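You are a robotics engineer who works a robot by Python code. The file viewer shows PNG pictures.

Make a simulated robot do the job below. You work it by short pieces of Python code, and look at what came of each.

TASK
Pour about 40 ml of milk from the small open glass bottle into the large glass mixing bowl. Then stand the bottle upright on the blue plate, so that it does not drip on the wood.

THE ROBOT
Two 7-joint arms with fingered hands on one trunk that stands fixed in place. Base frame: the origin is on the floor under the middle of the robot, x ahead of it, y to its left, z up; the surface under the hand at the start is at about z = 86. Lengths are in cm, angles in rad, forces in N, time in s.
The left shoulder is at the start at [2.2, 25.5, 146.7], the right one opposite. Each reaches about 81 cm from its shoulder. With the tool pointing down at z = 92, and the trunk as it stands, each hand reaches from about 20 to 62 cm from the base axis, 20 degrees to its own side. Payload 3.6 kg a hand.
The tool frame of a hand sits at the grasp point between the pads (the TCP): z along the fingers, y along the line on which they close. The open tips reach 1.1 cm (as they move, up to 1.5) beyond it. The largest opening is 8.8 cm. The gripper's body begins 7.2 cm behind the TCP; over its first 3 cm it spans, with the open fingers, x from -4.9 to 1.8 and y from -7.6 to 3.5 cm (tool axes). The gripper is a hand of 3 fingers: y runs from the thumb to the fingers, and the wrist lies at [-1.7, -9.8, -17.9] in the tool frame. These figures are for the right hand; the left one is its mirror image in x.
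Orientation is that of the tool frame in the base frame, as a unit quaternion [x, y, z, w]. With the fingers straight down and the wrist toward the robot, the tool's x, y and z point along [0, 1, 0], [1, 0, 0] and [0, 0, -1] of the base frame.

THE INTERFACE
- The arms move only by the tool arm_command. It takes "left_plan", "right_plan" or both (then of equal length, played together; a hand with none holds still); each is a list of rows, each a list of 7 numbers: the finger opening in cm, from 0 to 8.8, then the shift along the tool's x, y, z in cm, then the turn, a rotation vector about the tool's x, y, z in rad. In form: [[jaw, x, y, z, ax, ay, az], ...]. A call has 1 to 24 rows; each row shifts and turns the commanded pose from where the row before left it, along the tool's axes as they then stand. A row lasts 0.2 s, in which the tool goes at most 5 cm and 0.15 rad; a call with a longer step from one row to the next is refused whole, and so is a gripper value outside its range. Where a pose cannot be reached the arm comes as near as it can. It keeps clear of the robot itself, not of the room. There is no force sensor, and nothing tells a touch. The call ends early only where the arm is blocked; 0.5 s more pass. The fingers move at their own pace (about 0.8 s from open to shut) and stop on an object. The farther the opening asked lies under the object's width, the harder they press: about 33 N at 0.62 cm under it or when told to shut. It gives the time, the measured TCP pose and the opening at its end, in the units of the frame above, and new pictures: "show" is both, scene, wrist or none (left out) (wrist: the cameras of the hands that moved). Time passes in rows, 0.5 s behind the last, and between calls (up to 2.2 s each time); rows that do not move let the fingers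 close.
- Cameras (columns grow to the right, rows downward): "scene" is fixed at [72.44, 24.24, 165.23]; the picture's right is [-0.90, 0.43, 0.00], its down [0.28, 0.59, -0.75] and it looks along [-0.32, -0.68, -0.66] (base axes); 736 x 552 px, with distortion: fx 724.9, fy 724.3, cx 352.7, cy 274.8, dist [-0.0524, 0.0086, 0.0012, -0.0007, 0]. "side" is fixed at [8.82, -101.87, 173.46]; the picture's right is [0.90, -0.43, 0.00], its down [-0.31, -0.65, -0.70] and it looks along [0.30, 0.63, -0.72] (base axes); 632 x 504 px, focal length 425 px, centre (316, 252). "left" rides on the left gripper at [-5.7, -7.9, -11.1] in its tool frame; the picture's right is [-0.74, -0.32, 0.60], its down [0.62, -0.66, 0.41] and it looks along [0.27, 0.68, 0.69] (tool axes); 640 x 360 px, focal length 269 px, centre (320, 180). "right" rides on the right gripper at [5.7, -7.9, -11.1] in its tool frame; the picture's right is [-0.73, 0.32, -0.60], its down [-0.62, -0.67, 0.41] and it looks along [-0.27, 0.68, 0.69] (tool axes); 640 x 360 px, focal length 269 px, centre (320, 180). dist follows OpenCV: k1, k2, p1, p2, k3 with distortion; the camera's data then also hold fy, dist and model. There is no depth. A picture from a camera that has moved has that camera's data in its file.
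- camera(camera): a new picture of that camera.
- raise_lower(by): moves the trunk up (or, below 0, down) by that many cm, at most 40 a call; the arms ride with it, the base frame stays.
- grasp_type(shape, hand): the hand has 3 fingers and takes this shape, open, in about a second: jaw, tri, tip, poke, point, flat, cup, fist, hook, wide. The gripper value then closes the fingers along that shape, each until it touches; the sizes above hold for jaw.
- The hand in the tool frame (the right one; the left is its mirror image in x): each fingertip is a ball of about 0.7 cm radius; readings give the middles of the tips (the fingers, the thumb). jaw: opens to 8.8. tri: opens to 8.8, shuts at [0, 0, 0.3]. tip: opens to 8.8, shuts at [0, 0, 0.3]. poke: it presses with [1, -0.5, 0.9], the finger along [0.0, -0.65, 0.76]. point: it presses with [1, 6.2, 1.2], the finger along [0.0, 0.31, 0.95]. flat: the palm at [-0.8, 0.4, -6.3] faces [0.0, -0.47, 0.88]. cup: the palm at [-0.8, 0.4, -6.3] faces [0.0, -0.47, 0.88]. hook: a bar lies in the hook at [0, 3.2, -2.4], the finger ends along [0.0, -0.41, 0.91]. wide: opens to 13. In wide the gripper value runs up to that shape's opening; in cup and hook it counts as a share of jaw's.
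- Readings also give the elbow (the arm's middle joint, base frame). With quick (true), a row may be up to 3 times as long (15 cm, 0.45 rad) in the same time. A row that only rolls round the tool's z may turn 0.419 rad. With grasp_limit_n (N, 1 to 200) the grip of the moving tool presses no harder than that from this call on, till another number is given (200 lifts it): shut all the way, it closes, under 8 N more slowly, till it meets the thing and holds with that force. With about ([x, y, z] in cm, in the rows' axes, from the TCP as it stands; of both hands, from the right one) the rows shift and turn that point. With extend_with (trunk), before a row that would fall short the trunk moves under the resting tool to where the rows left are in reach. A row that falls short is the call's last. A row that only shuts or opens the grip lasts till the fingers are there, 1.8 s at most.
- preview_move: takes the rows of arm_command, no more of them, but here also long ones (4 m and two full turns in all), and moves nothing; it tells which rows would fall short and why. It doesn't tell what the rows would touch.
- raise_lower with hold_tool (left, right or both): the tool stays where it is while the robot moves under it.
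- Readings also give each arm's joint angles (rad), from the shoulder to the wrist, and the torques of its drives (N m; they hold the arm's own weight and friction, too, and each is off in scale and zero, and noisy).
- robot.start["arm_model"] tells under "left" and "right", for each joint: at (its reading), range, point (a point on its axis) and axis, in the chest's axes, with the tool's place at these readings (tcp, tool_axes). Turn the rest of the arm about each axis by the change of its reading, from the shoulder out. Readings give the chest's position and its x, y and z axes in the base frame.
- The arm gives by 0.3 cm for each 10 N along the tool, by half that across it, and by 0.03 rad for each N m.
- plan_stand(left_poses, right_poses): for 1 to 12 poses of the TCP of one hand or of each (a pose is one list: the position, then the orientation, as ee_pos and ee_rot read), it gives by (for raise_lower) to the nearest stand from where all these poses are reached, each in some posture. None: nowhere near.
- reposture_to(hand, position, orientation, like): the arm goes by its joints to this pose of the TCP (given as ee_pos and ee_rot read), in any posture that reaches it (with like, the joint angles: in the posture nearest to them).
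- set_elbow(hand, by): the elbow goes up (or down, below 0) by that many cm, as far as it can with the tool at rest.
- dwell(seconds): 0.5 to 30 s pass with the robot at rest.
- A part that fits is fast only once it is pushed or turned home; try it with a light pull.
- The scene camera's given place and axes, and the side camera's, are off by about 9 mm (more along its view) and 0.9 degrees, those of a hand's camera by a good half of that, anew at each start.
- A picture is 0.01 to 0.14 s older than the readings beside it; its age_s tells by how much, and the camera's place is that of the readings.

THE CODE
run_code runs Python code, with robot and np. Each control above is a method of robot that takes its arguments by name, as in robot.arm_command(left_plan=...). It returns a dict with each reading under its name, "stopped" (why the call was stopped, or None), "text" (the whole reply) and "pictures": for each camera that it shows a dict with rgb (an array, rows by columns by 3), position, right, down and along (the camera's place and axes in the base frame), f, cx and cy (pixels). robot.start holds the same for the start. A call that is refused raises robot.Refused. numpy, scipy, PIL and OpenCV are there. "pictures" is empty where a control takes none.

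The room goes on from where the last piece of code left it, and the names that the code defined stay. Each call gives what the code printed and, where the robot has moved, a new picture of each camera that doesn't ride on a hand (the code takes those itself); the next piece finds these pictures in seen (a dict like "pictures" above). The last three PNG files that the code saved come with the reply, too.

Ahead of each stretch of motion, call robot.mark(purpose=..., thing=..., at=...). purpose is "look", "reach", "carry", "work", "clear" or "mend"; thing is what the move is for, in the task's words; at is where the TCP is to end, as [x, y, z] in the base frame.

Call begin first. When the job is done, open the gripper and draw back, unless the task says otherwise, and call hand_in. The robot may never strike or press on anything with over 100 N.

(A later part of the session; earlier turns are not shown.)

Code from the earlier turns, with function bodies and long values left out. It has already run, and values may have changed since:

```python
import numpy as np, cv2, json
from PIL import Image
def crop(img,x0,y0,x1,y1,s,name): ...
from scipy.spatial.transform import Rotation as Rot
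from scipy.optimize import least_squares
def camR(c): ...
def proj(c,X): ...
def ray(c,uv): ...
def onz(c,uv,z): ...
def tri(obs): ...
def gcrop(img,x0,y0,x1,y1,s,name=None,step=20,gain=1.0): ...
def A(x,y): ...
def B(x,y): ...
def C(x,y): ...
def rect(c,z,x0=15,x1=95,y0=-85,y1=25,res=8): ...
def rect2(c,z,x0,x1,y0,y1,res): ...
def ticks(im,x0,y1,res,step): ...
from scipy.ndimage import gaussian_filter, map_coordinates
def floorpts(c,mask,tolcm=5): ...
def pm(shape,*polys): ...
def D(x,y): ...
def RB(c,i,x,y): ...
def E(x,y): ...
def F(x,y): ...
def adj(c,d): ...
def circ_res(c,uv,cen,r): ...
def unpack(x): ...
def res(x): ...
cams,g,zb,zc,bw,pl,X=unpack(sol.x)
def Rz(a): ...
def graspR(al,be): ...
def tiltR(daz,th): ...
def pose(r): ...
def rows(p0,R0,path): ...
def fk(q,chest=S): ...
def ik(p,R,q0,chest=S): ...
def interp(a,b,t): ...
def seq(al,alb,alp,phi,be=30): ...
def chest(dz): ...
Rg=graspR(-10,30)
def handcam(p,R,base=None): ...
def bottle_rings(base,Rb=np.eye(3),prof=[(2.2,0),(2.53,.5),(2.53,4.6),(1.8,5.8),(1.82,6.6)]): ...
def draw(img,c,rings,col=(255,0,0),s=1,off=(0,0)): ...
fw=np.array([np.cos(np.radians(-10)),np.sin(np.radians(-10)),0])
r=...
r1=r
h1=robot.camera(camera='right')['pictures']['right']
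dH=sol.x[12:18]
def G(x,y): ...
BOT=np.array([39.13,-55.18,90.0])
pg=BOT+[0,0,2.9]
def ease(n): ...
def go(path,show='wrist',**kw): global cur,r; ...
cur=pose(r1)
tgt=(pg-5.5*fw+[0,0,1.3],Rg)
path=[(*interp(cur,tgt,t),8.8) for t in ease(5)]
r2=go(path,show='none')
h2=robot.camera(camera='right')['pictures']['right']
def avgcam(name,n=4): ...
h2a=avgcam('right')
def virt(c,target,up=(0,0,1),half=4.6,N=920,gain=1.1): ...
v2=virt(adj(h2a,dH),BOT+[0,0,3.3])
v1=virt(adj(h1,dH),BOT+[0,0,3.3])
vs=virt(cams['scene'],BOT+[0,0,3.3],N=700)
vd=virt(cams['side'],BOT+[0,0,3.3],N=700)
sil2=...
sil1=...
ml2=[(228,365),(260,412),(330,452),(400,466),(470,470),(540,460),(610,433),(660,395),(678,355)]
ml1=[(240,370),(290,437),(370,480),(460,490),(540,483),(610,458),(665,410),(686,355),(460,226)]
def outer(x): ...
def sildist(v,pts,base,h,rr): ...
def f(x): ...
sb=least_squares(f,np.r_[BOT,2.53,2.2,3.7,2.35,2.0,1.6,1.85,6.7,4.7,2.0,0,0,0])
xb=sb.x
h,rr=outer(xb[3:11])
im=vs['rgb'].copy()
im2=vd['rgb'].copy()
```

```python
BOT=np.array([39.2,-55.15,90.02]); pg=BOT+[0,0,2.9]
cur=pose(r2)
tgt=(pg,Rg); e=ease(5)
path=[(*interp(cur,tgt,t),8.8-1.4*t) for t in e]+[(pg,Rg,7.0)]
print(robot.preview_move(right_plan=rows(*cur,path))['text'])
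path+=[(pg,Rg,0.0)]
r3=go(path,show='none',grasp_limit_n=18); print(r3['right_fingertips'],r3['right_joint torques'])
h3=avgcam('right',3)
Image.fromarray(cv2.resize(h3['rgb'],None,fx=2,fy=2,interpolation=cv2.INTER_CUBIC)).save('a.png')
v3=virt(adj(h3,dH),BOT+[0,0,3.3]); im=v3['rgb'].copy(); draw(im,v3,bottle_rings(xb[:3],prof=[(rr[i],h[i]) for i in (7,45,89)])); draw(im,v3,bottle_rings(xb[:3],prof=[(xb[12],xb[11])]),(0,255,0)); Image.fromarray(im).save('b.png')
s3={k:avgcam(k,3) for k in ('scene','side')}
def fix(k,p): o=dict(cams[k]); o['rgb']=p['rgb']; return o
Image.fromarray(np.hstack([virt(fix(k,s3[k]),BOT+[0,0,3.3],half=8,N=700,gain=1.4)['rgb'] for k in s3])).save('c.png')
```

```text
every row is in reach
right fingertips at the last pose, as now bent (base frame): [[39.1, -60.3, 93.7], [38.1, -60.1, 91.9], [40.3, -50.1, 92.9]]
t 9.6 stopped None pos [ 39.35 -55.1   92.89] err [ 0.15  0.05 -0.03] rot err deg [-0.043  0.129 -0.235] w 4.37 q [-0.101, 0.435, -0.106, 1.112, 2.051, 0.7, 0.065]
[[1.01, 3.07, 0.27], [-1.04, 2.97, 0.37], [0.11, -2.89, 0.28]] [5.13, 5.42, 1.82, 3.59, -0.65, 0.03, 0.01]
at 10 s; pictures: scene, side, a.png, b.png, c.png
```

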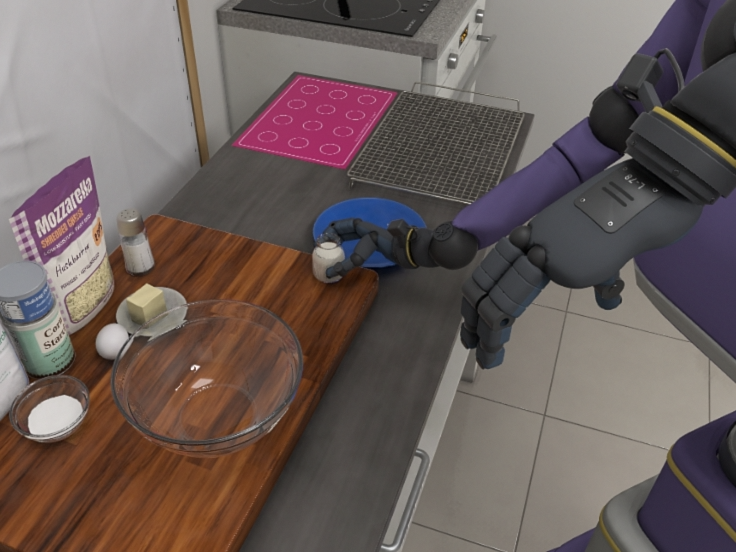

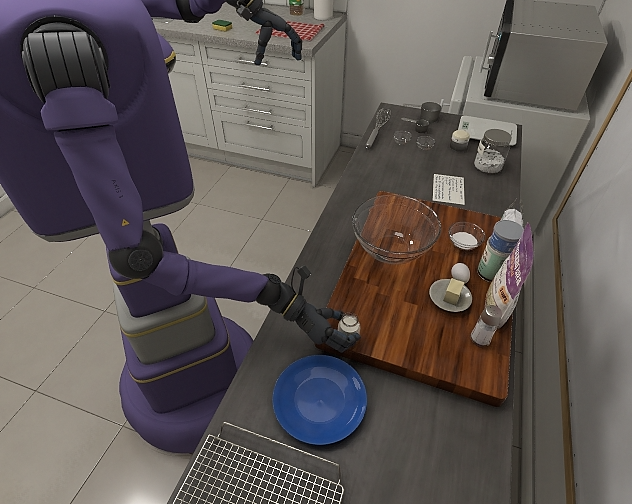

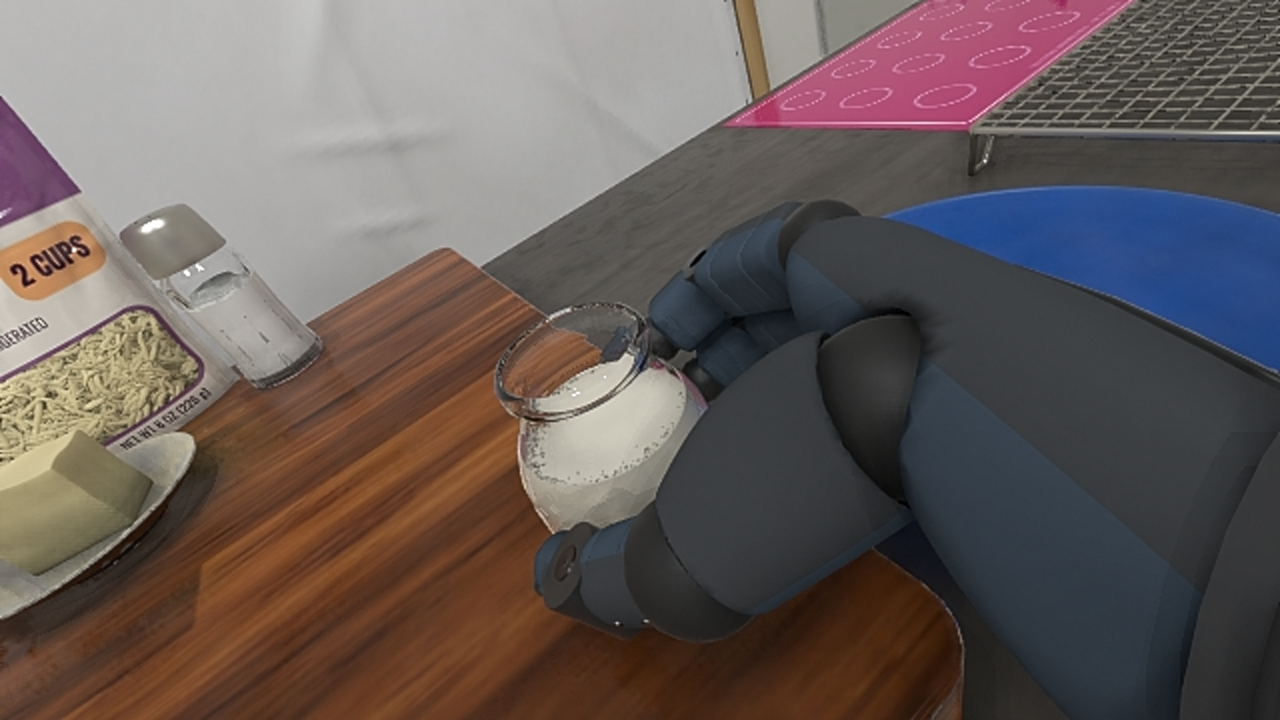

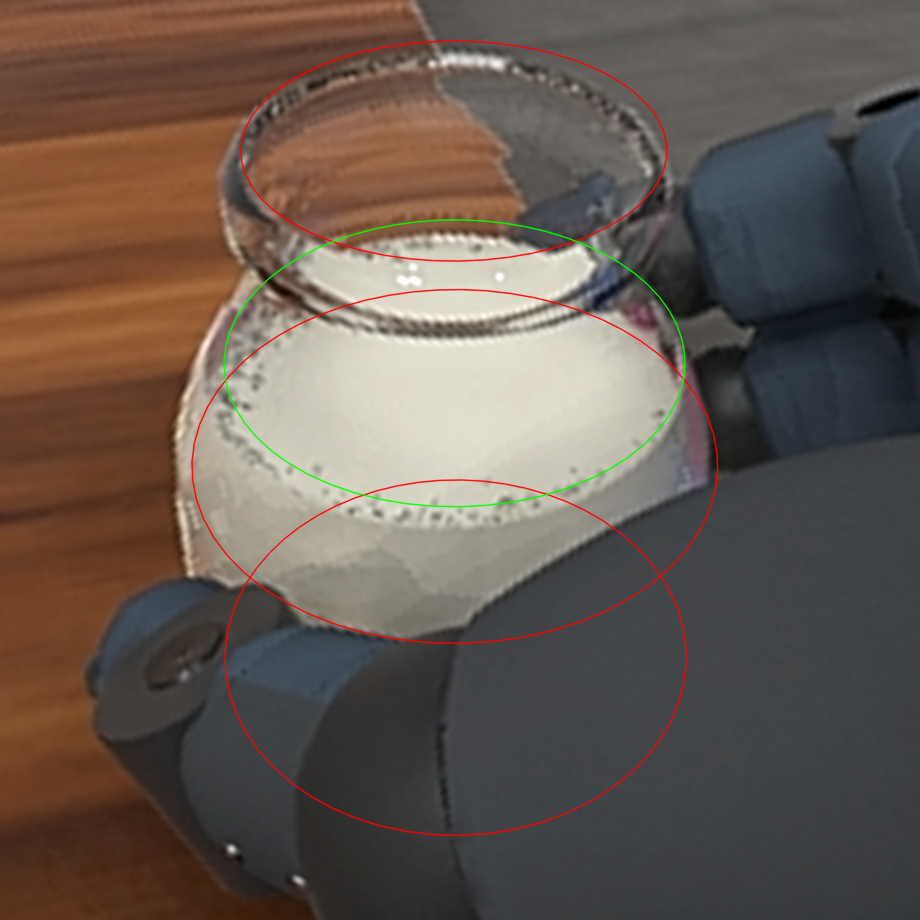

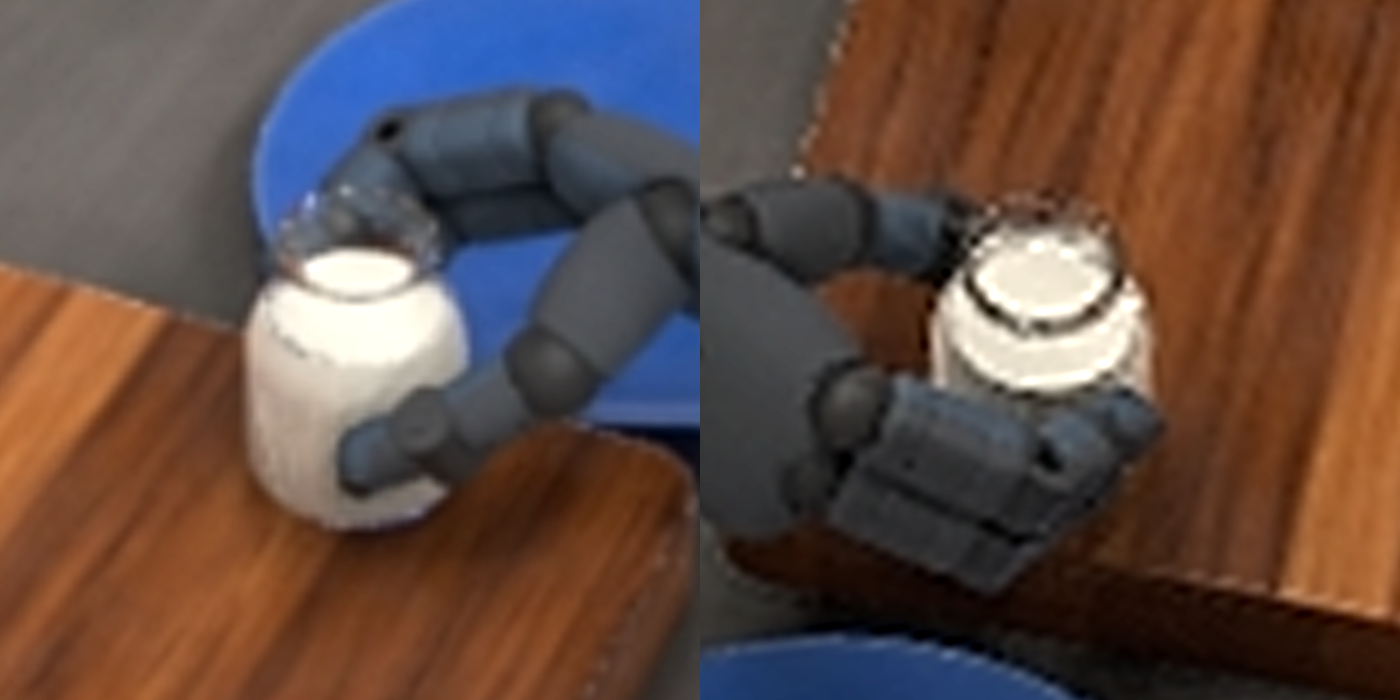

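```python
def inner(t=0.17,hb=0.35,sc_=0.99):
    h,rr=outer(xb[3:11]); h=h*sc_; rr=rr*sc_; H=h[-1]
    hh=np.linspace(hb,H,260); sl=np.gradient(np.interp(hh,h,rr),hh)
    ri=np.interp(hh,h,np.where(h>5.7,xb[8]*sc_,rr))-t*np.sqrt(1+np.clip(np.where((hh>3)&(hh<5.6),sl,0),-1,1)**2)
    ri=np.where(hh>H-.2,ri+(hh-(H-.2))*.5,ri); ri=np.where(hh<hb+.3,np.minimum(ri,xb[3]*sc_-t-(hb+.3-hh)*.8),ri)
    return hh,ri
def vol(prof,th,c):
    # milk below the plane  h*cos(th) - s*sin(th) = c  (s: toward the pour side)
    hh,ri=prof; th=np.radians(max(th,1e-3)); s=np.clip((hh*np.cos(th)-c)/np.sin(th)/ri,-1,1)
    return np.trapezoid(ri**2*(np.arccos(s)-s*np.sqrt(1-s*s)),hh)
def lipc(prof,th):
    hh,ri=prof; m=hh>5; t=np.radians(th); return (hh[m]*np.cos(t)-ri[m]*np.sin(t)).max()
if not hasattr(np,'trapezoid'): np.trapezoid=np.trapz
for t,hb in [(.12,.25),(.17,.35),(.25,.5)]:
    pr=inner(t,hb); V0=vol(pr,0,4.68*.99); print('wall',t,'V0',round(V0,1),'full',round(vol(pr,0,9),1))
    for head in (0,.15,.3): print('  head',head,{th:round(V0-vol(pr,th,lipc(pr,th)+head)) for th in (45,50,55,60,65,70,72,74,76,78,80,85,90)})
```

```text
wall 0.12 V0 79.0 full 97.6
  head 0 {45: -2, 50: 3, 55: 10, 60: 19, 65: 28, 70: 37, 72: 41, 74: 45, 76: 48, 78: 51, 80: 54, 85: 62, 90: 69}
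  head 0.15 {45: -4, 50: 0, 55: 7, 60: 15, 65: 24, 70: 33, 72: 37, 74: 41, 76: 44, 78: 47, 80: 51, 85: 59, 90: 66}
  head 0.3 {45: -7, 50: -2, 55: 3, 60: 11, 65: 20, 70: 29, 72: 33, 74: 37, 76: 40, 78: 44, 80: 47, 85: 55, 90: 62}
wall 0.17 V0 74.0 full 91.4
  head 0 {45: -2, 50: 3, 55: 9, 60: 17, 65: 26, 70: 34, 72: 38, 74: 41, 76: 44, 78: 47, 80: 51, 85: 58, 90: 64}
  head 0.15 {45: -5, 50: 0, 55: 5, 60: 13, 65: 22, 70: 31, 72: 34, 74: 37, 76: 41, 78: 44, 80: 47, 85: 54, 90: 61}
  head 0.3 {45: -7, 50: -3, 55: 2, 60: 9, 65: 18, 70: 27, 72: 30, 74: 33, 76: 37, 78: 40, 80: 43, 85: 51, 90: 58}
wall 0.25 V0 66.2 full 82.0
  head 0 {45: -3, 50: 1, 55: 6, 60: 13, 65: 22, 70: 30, 72: 33, 74: 36, 76: 39, 78: 42, 80: 44, 85: 51, 90: 57}
  head 0.15 {45: -5, 50: -2, 55: 3, 60: 10, 65: 18, 70: 26, 72: 29, 74: 32, 76: 35, 78: 38, 80: 41, 85: 48, 90: 54}
  head 0.3 {45: -7, 50: -4, 55: 1, 60: 7, 65: 14, 70: 22, 72: 25, 74: 29, 76: 32, 78: 35, 80: 38, 85: 45, 90: 51}
at 10 s; pictures: none, as the robot has not moved
```

```python
pG,RG=pose(r3); cur=(pG,RG)
alb,phi=18,44; daz=alb+phi; dv=np.array([np.cos(np.radians(daz)),np.sin(np.radians(daz)),0])
pP=np.r_[bw[:2],104.2]-5.6*dv
def pourR(th,yaw=28): return tiltR(daz,th)@Rz(yaw)@RG
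def bez(P,t):
    P=[np.array(p,float) for p in P]
    while len(P)>1: P=[a+(b-a)*t for a,b in zip(P[:-1],P[1:])]
    return P[0]
def sm(t): t=np.clip(t,0,1); return t*t*(3-2*t)
N=20; path=[]
for i,t in enumerate(ease(N)):
    u=(i+1)/N
    p=bez([pG,pG+[0,0,14],pP-13*np.array([.82,.57,0])+[0,0,3.5],pP],t)
    path.append((p,pourR(36*sm((u-.55)/.45),28*sm((u-.15)/.7)),0.0))
HS=[((0,-2.9,.3),.9),((0,-3.8,-2),1.3),((0,-4.3,-5),1.5),((-.3,-3.5,-8),2),((1,3,.3),.9),((-1,3,.3),.9),((-1,4.8,-3),1.2),((1,4.8,-3),1.2),((-3.7,2.5,-7),1.2),((-3.7,-3,-10),1.2),((-1.7,-5.5,-13),4.8),((-1.7,-9.8,-17.9),5),((6.3,-9,-12.3),3)]
HS+=[(tuple(RG.T@(BOT+[2.2*np.cos(a),2.2*np.sin(a),z]-pG)),.4) for a in np.arange(0,6.2,.5) for z in(.3,3.6)]
def rimclear(p,R):
    Q=p+np.array([a for a,b in HS])@R.T; d=np.hypot(np.linalg.norm(Q[:,:2]-bw[:2],axis=1)-bw[3],Q[:,2]-bw[2])-[b for a,b in HS]; return round(d.min(),1),int(d.argmin())
print([rimclear(p,R) for p,R,_ in path]); print([rimclear(pP,pourR(t)) for t in (40,50,60,70,80,85)])
print(robot.preview_move(right_plan=rows(*cur,path+[(pP,pourR(t),0) for t in (55,70,82)]))['text'])
print(np.abs(np.array(rows(*cur,path))).max(0))
```

```text
[(np.float64(17.6), 12), (np.float64(17.7), 0), (np.float64(17.2), 0), (np.float64(16.6), 0), (np.float64(15.9), 0), (np.float64(15.1), 0), (np.float64(14.2), 0), (np.float64(13.0), 0), (np.float64(11.6), 15), (np.float64(9.7), 15), (np.float64(7.7), 15), (np.float64(5.7), 15), (np.float64(3.9), 15), (np.float64(2.7), 15), (np.float64(2.4), 17), (np.float64(2.4), 21), (np.float64(2.8), 23), (np.float64(3.2), 23), (np.float64(3.7), 23), (np.float64(3.8), 25)]
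[(np.float64(3.8), 23), (np.float64(3.9), 21), (np.float64(3.9), 21), (np.float64(3.8), 19), (np.float64(2.7), 12), (np.float64(1.8), 12)]
every row is in reach
right fingertips at the last pose, as now bent (base frame): [[63.2, -40.8, 105.9], [61.8, -42.1, 106.3], [59.1, -38.9, 102.0]]
[0.    1.782 1.207 1.92  0.045 0.073 0.078]
at 10 s; pictures: scene, side
```

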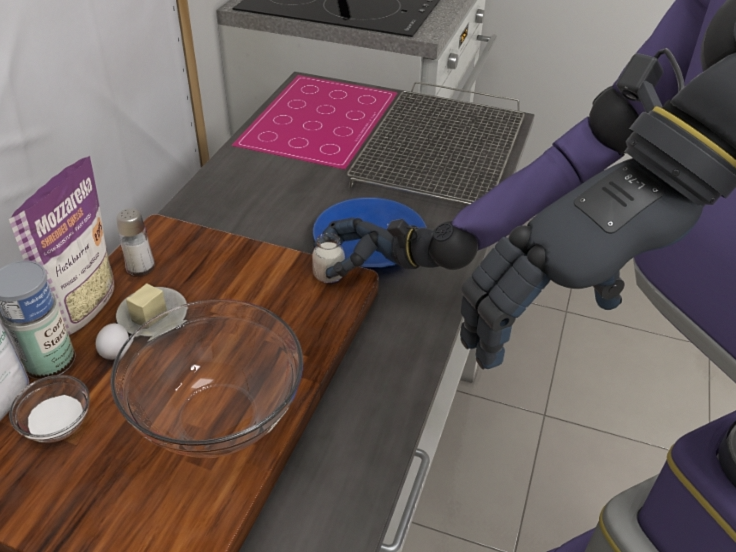

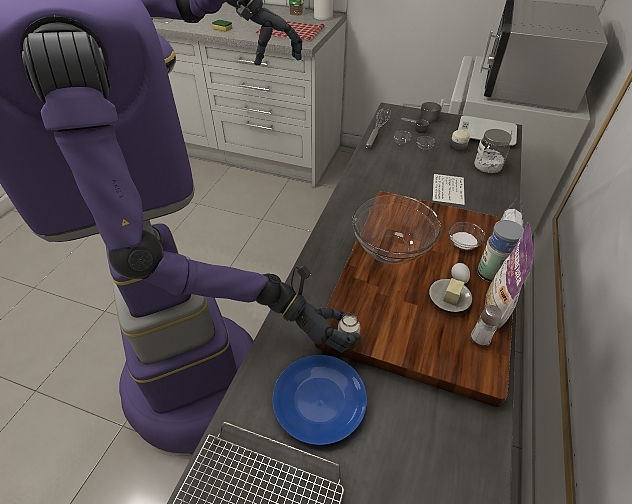

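```python
robot.mark(purpose="carry",thing="small open glass bottle",at=[float(v) for v in pP])
r4=go(path,show='none'); print(r4['right_fingertips'])
def bpose(r):
    p,R=pose(r); M=R@RG.T; return p+M@(BOT-pG),M
def look(r,n=3,rings=True):
    b,M=bpose(r); hc=adj(avgcam('right',n),dH); cen=b+M@[0,0,3.3]
    Image.fromarray(cv2.resize(hc['rgb'],None,fx=2,fy=2,interpolation=cv2.INTER_CUBIC)).save('a.png')
    v=virt(hc,cen); Image.fromarray(v['rgb']).save('b.png')
    ss={k:fix(k,avgcam(k,n)) for k in ('scene','side')}
    vv={k:virt(ss[k],cen,half=7,N=700,gain=1.2) for k in ss}
    Image.fromarray(np.hstack([vv[k]['rgb'] for k in vv])).save('c.png')
    return dict(hc=hc,v=v,ss=ss,vv=vv,b=b,M=M,r=r)
L4=look(r4)
```

```text
t 14.6 stopped None pos [ 60.57 -40.14 104.27] err [-0.15 -0.12  0.07] rot err deg [ 0.167  0.062 -0.07 ] w 4.02 q [0.459, 0.426, -0.571, 1.126, 2.489, 0.925, -1.044]
[[1.0, 2.99, 0.31], [-0.98, 2.82, 0.31], [0.11, -2.89, 0.28]]
at 16 s; pictures: scene, side, a.png, b.png, c.png
```

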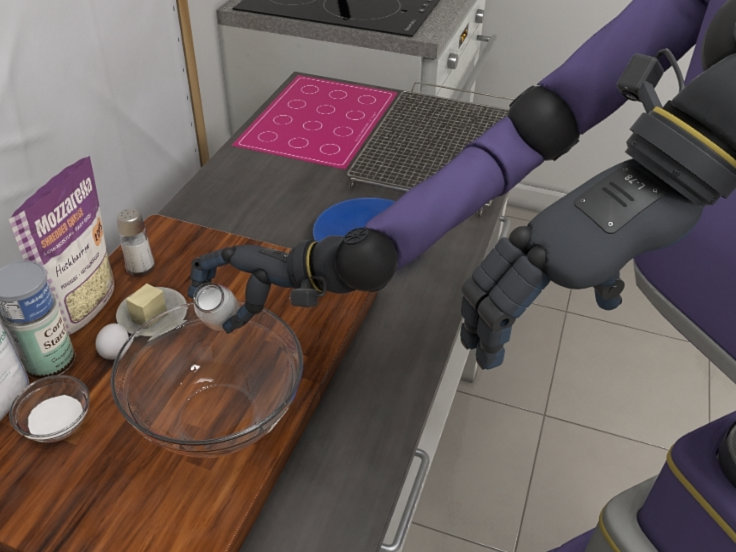

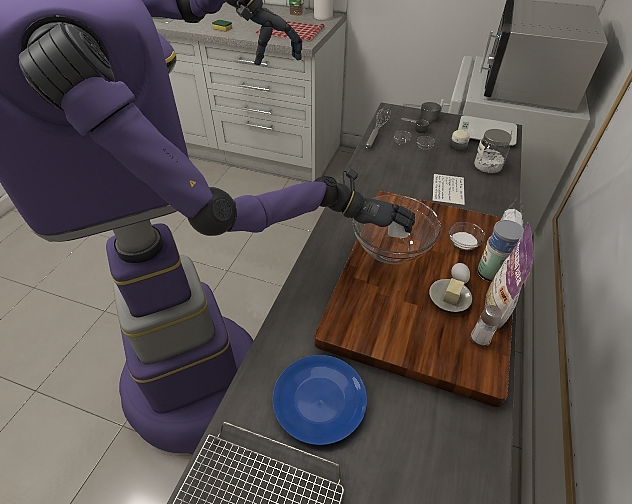

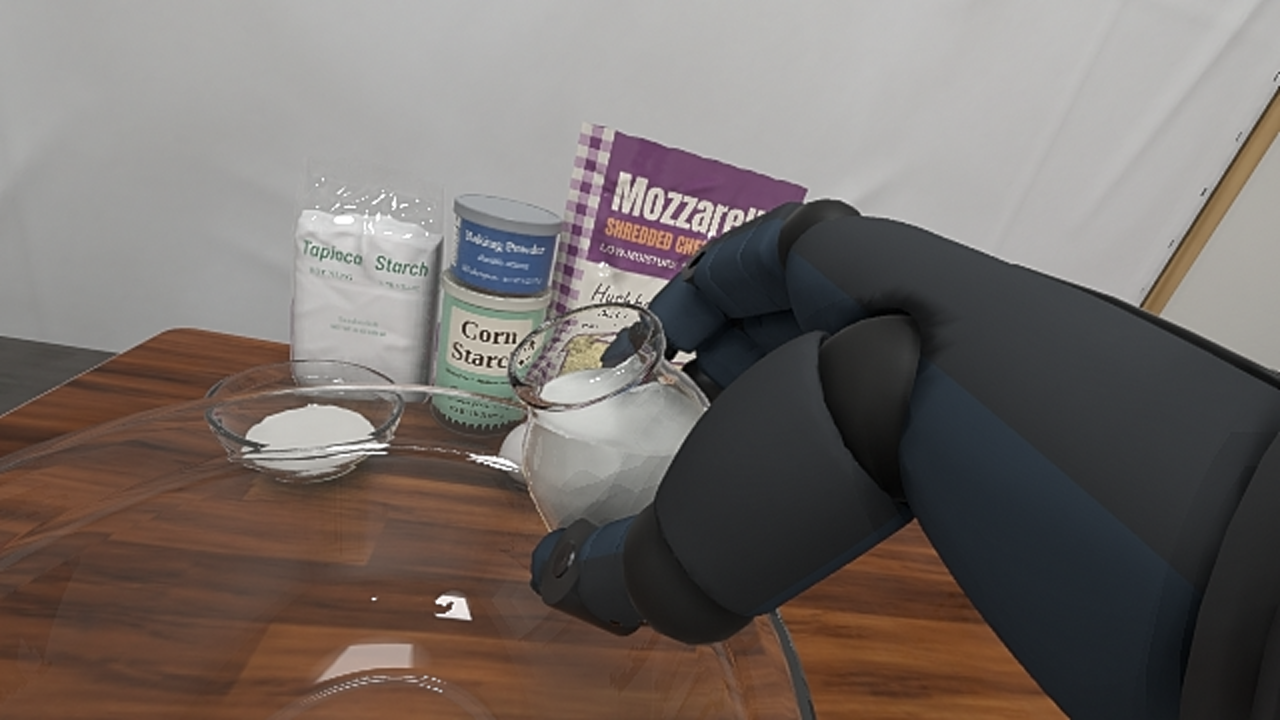

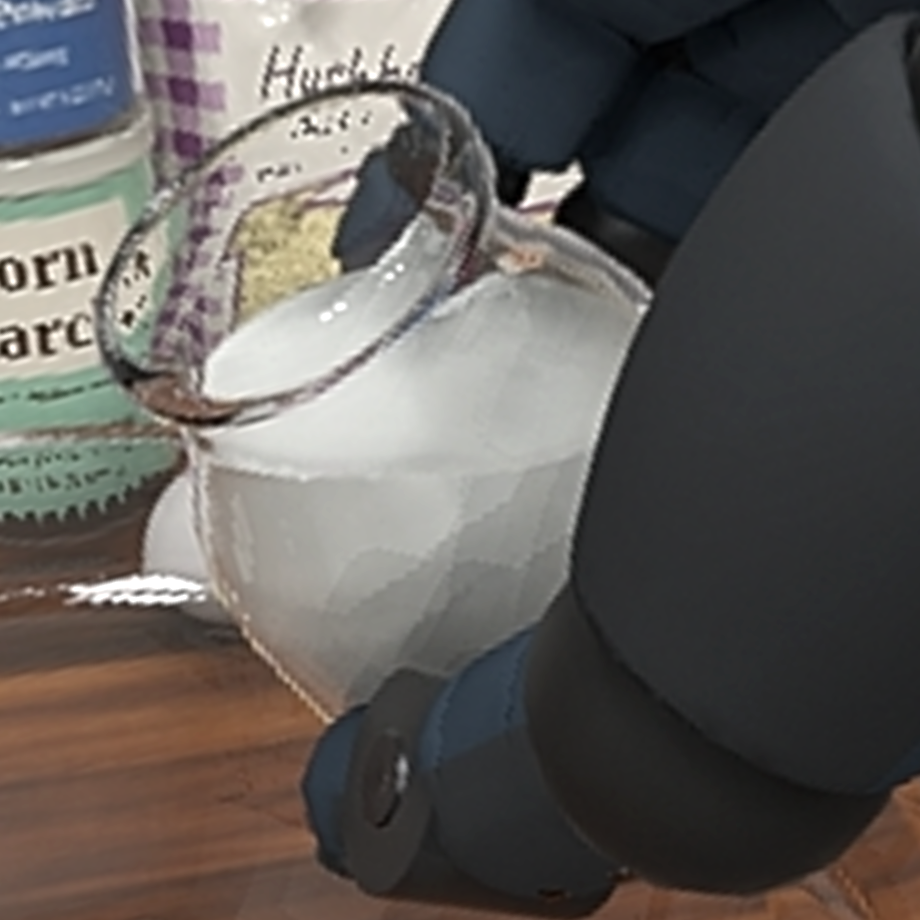

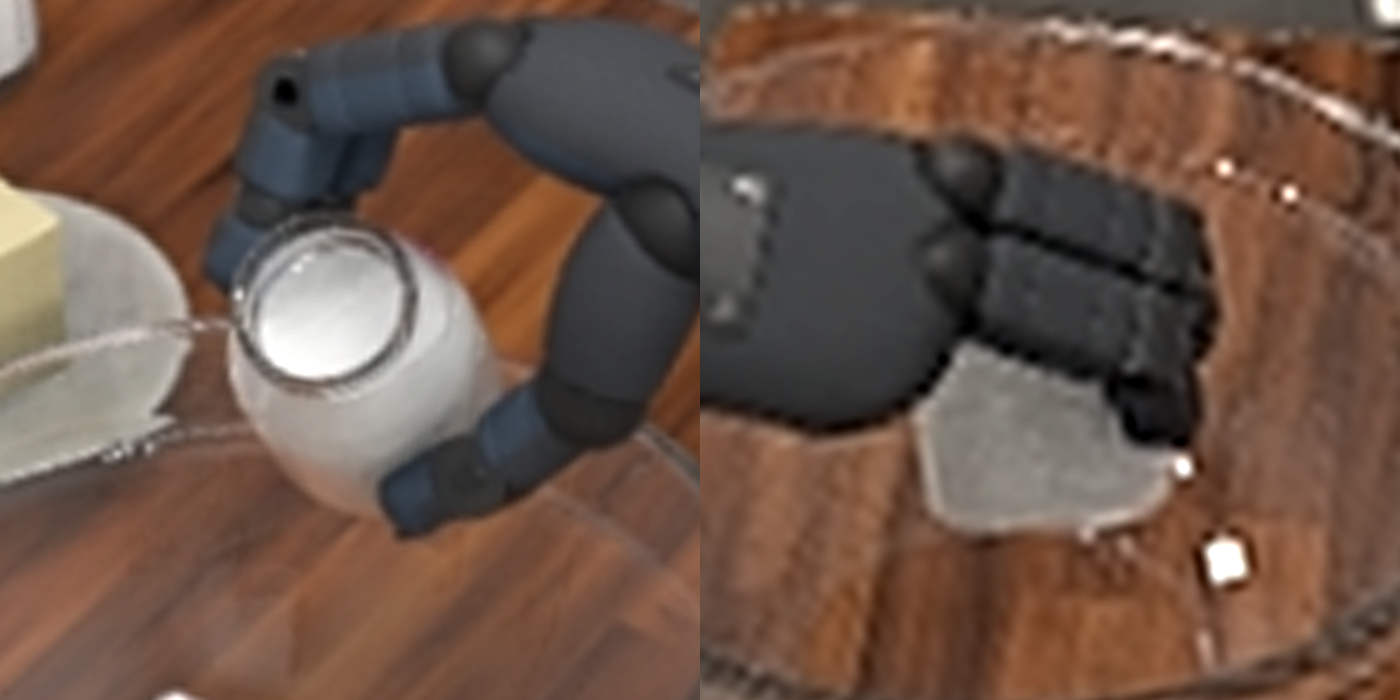

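```python
hO,rO=outer(xb[3:11])
def sil3(v,pts,b,M):
    d=ray(v,pts)@M; o=(v['position']-b)@M
    t0=-(d@(o-[0,0,3.3])); t=t0[:,None]+np.linspace(-6,6,1200)[None]
    Q=o+t[...,None]*d[:,None]; rad=np.linalg.norm(Q[...,:2],axis=2); hz=Q[...,2]
    from scipy.ndimage import map_coordinates
    return map_coordinates(SDF,[(hz+8)/.02,rad/.02],order=1,mode='nearest').min(1)
from scipy.ndimage import distance_transform_edt as edt
hg,rg=np.meshgrid(np.arange(-8,14,.02),np.arange(0,10,.02),indexing='ij')
ins=(hg>=0)&(hg<=hO[-1])&(rg<=np.interp(hg,hO,rO)); SDF=gaussian_filter((edt(~ins)-edt(ins))*.02,1)
def fitpose(obs,b0,M0,sp=.4,sr=.15):
    c0=b0+M0@[0,0,3]
    def mk(x): M=Rot.from_rotvec(M0@[x[3],x[4],0]).as_matrix()@M0; return c0+x[:3]-M@[0,0,3],M
    def f(x):
        b,M=mk(x); return np.r_[np.concatenate([sil3(v,p,b,M)/w for v,p,w in obs]),x[:3]/sp,x[3:]/sr]
    s=least_squares(f,np.zeros(5),diff_step=None,x_scale=[1,1,1,.3,.3],jac='3-point',loss='soft_l1')
    cov=np.linalg.inv(s.jac.T@s.jac); b,M=mk(s.x); u=M[:,2]
    print('shift',s.x[:3],'turn deg',np.degrees(s.x[3:]),'sd',np.degrees(np.sqrt(np.diag(cov))[3:]),'rms',np.sqrt(np.mean(s.fun**2)).round(2),'tilt',np.degrees(np.arccos(u[2])).round(1),'az',np.degrees(np.arctan2(u[1],u[0])).round(1))
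    return b,M
s3h=[(218,200),(226,240),(248,275),(215,315),(185,375),(174,430),(177,510),(185,575),(700,380),(710,440),(710,480),(235,150),(270,100),(350,62),(450,50),(550,68),(630,115),(668,175)]
b3,M3=fitpose([(v3,s3h,.03)],BOT,np.eye(3))
s4h=[(95,310),(110,262),(160,197),(230,138),(310,95),(390,78),(440,88),(480,130),(497,185),(100,350),(125,388),(170,422),(187,445),(189,480),(195,540),(212,590),(245,640),(290,685),(328,720),(505,210),(560,228),(610,258),(648,292)]
s4s=[(228,360),(240,410),(275,460),(320,500),(365,518),(450,272),(480,320),(498,370),(232,300),(260,243),(320,213),(385,228)]
b4,M4=fitpose([(L4['v'],s4h,.03)],L4['b'],L4['M'])
b4,M4=fitpose([(L4['v'],s4h,.03),(L4['vv']['scene'],s4s,.1)],L4['b'],L4['M'])
def surf(prof,b,M,z):
    hh,ri=prof; a=np.linspace(0,2*np.pi,120); out=[]
    H,Aa=np.meshgrid(hh,a); Rr=np.broadcast_to(ri,H.shape); P=b+np.stack([Rr*np.cos(Aa),Rr*np.sin(Aa),H],-1)@M.T
    f=P[...,2]-z
    for F,PP in((f,P),(f.T,P.transpose(1,0,2))):
        i,j=np.nonzero(F[:,:-1]*F[:,1:]<0); w=(F[i,j]/(F[i,j]-F[i,j+1]))[:,None]; out.append(PP[i,j]*(1-w)+PP[i,j+1]*w)
    return np.vstack(out)
from scipy.optimize import brentq
PR=inner(.17,.35,1.0); V0=vol(PR,0,4.68); print('V0',V0)
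def tiltof(M): return np.degrees(np.arccos(M[2,2]))
def levelz(V,b,M,prof=None): return b[2]+brentq(lambda c: vol(prof or PR,tiltof(M),c)-V,-4,8)
def overlay(v,b,M,Vs,cols=((0,255,0),(0,0,255),(255,0,255))):
    im=v['rgb'].copy(); draw(im,v,bottle_rings(b,M,[(rO[i],hO[i]) for i in (7,45,84,89)]))
    for V,col in zip(Vs,cols):
        for u in proj(v,surf(PR,b,M,levelz(V,b,M))): cv2.circle(im,tuple(int(round(k)) for k in u),1,col,-1)
    return im
Image.fromarray(overlay(L4['v'],b4,M4,[V0])).save('a.png')
Image.fromarray(np.hstack([overlay(L4['vv'][k],b4,M4,[V0]) for k in L4['vv']])).save('b.png')
```

```text
shift [0.054 0.291 0.099] turn deg [-2.361 -3.487] sd [1.382 1.246] rms 0.71 tilt 4.2 az 145.9
shift [-0.077  0.177 -0.144] turn deg [ 4.438 -4.662] sd [0.688 0.471] rms 0.71 tilt 29.6 az 59.5
shift [-0.093  0.188 -0.134] turn deg [ 4.483 -4.525] sd [0.604 0.396] rms 0.75 tilt 29.6 az 59.3
V0 76.48553617203669
at 16 s; pictures: a.png, b.png
```

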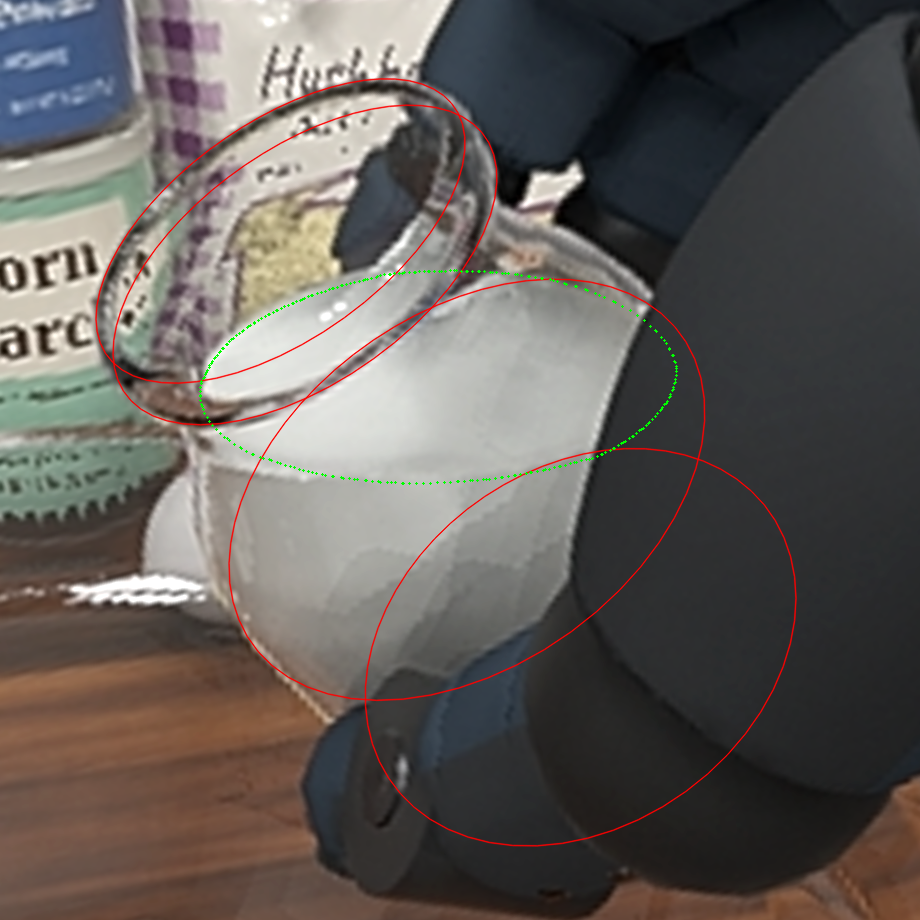

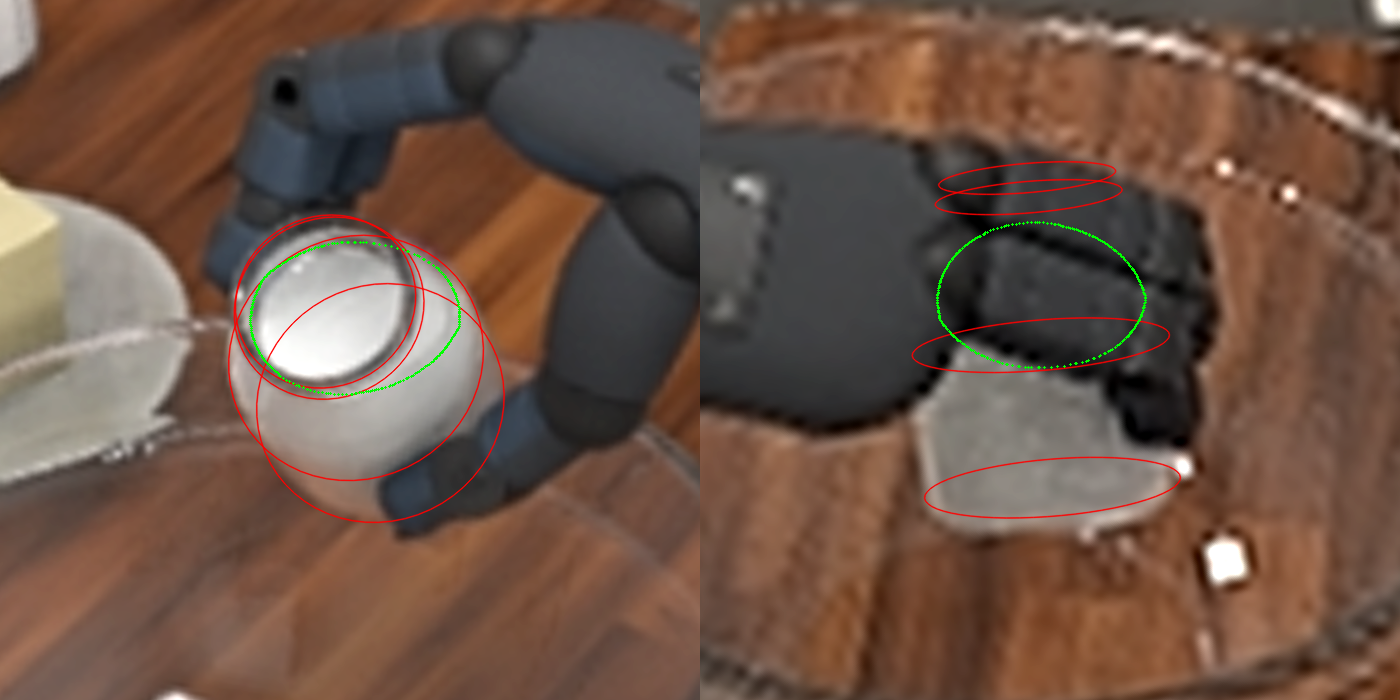

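```python
def tipsin(r,b,M):
    p,R=pose(r); T=(p+np.array(r['right_fingertips'])@R.T-b)@M
    return np.c_[np.linalg.norm(T[:,:2],axis=1),np.degrees(np.arctan2(T[:,1],T[:,0])),T[:,2]]
print(tipsin(r3,b3,M3)); print(tipsin(r3,BOT,np.eye(3))); print(tipsin(r4,b4,M4))
q=robot.camera(camera='right'); print(q['text'],q.get('time'))
hc=adj(avgcam('right',3),dH); v=virt(hc,L4['b']+L4['M']@[0,0,3.3])
print(hc['position'],L4['hc']['position'])
d=np.abs(v['rgb'].astype(int)-L4['v']['rgb']).astype(np.uint8)
Image.fromarray(np.hstack([overlay(v,b4,M4,[V0]),np.clip(d*4,0,255).astype(np.uint8)])).save('a.png')
A3=h3['rgb'][130:330,220:400]; A4=hc['rgb'][130:330,220:400]
Image.fromarray(cv2.resize(np.hstack([A3,A4]),None,fx=4.5,fy=4.5,interpolation=cv2.INTER_CUBIC)).save('b.png')
```

```text
[[   3.425  -84.881    3.355]
 [   3.155 -103.062    1.602]
 [   2.709   70.896    2.773]]
[[   3.12   -83.868    3.612]
 [   2.896 -101.483    1.788]
 [   2.998   71.4      2.821]]
[[   3.235  -83.211    3.846]
 [   3.082 -103.1      2.192]
 [   2.725   71.115    2.586]]
taken None
[ 54.25  -29.457 112.393] [ 54.24  -29.477 112.383]
at 16 s; pictures: a.png, b.png
```

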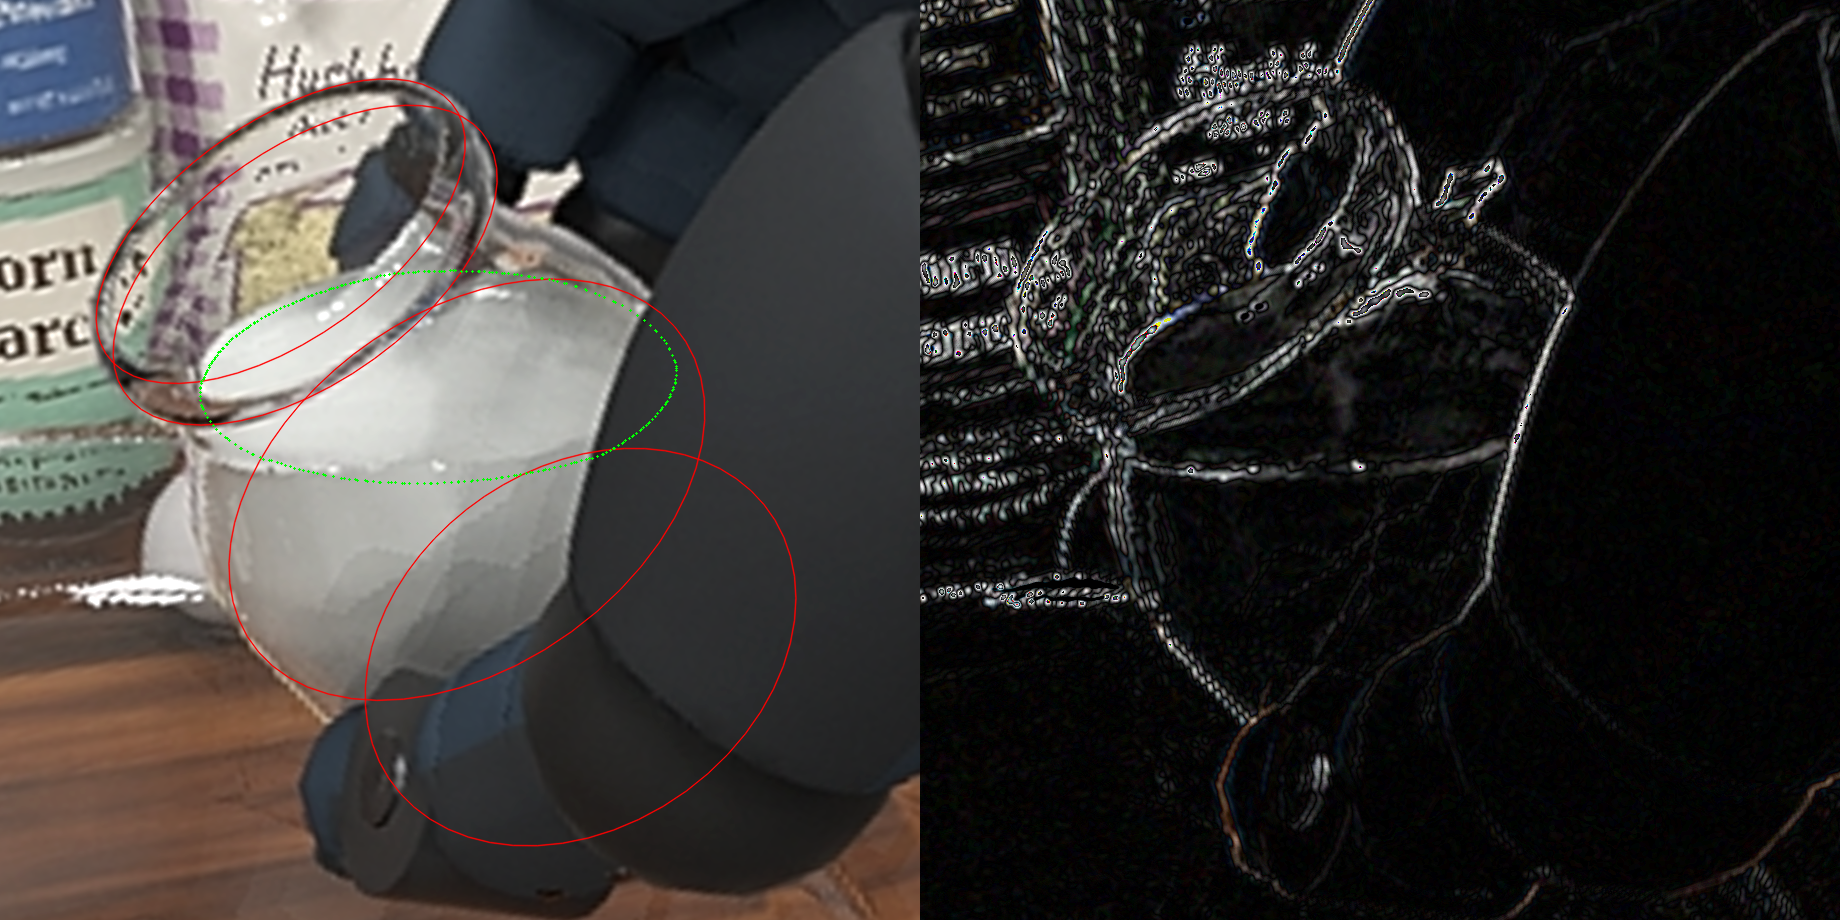

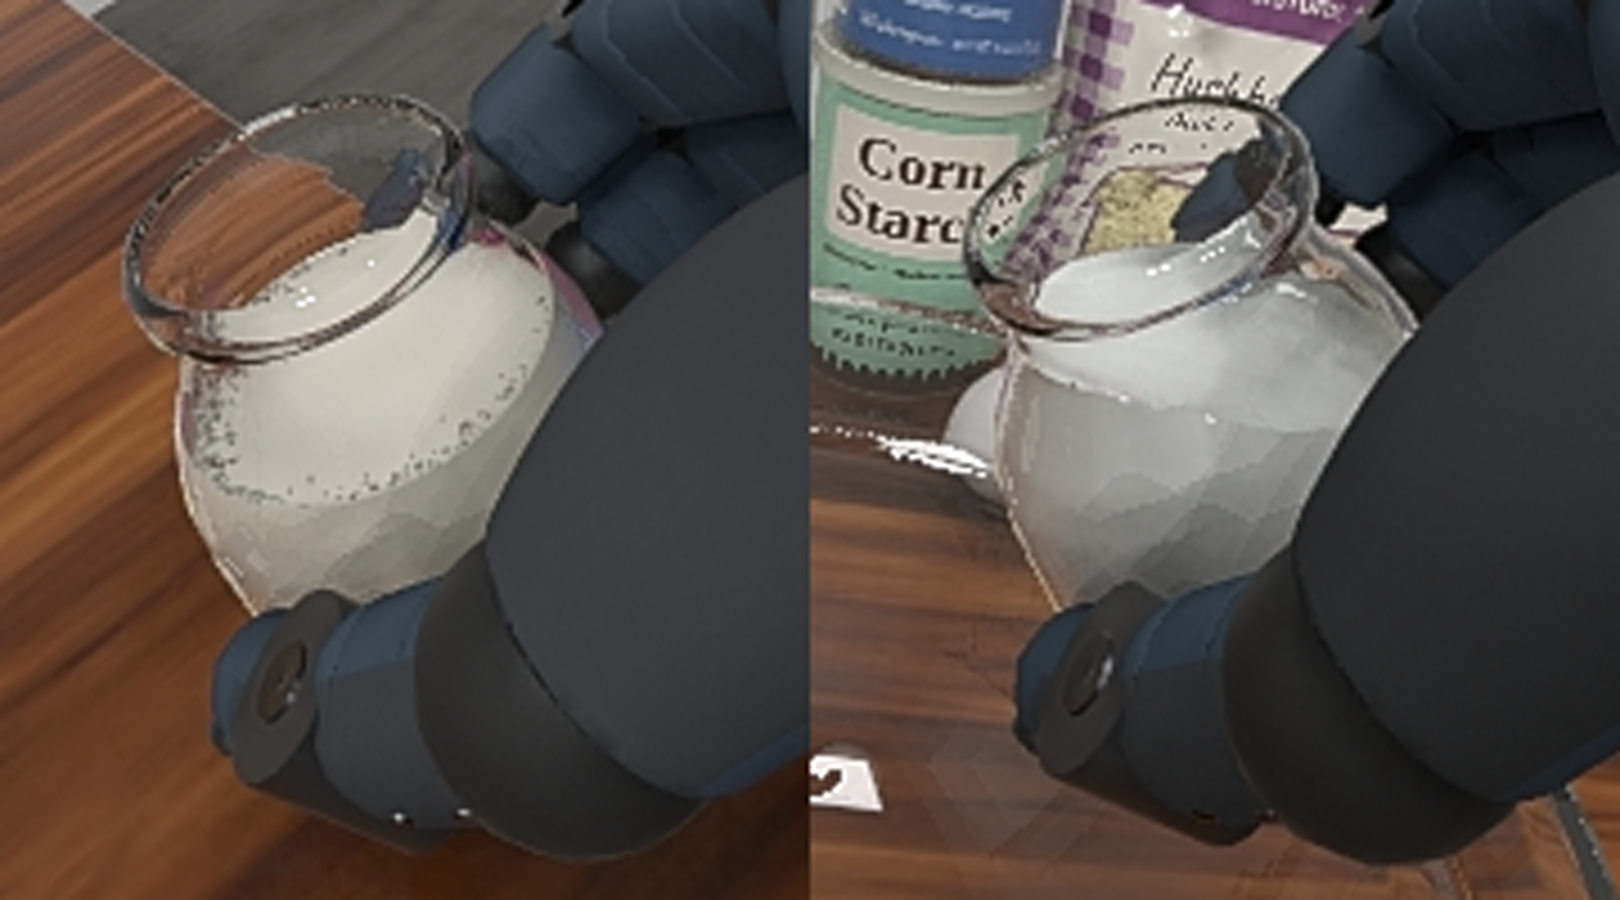

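```python
robot.mark(purpose="work",thing="milk from the small open glass bottle into the large glass mixing bowl",at=[float(v) for v in pP])
p4,R4=pose(r4); bT=R4.T@(b4-p4); MT=R4.T@M4   # bottle in the tool frame
def bpose(r):
    p,R=pose(r); return p+R@bT,R@MT
inc=np.array([2,4,4.5,4,3,2.5,2.2,2,2,2,2,2,1.8,1.4,.8]); ths=36+np.cumsum(inc)
path=[(pP,pourR(t),0.) for t in ths]; th_now=ths[-1]
print(th_now,tiltof(path[-1][1]@MT))
r5=go(path,show='both'); print(r5['right_fingertips'])
f5=r5['pictures']
b,M=bpose(r5)
Image.fromarray(np.hstack([virt(adj(f5['right'],dH),b+M@[0,0,5]-[0,0,2],half=7,N=800)['rgb'],virt(fix('scene',f5['scene']),np.r_[bw[:2],98],half=13,N=800)['rgb']])).save('a.png')
```

```text
72.19999999999999 65.94616512716209
t 19.2 stopped None pos [ 60.82 -39.87 104.28] err [0.1  0.15 0.08] rot err deg [-0.148 -0.099 -0.087] w 4.02 q [0.604, 0.304, -0.74, 0.867, 2.271, 1.145, -1.375]
[[1.0, 2.99, 0.31], [-0.98, 2.82, 0.31], [0.22, -2.87, 0.28]]
at 20 s; pictures: scene, side, a.png
```

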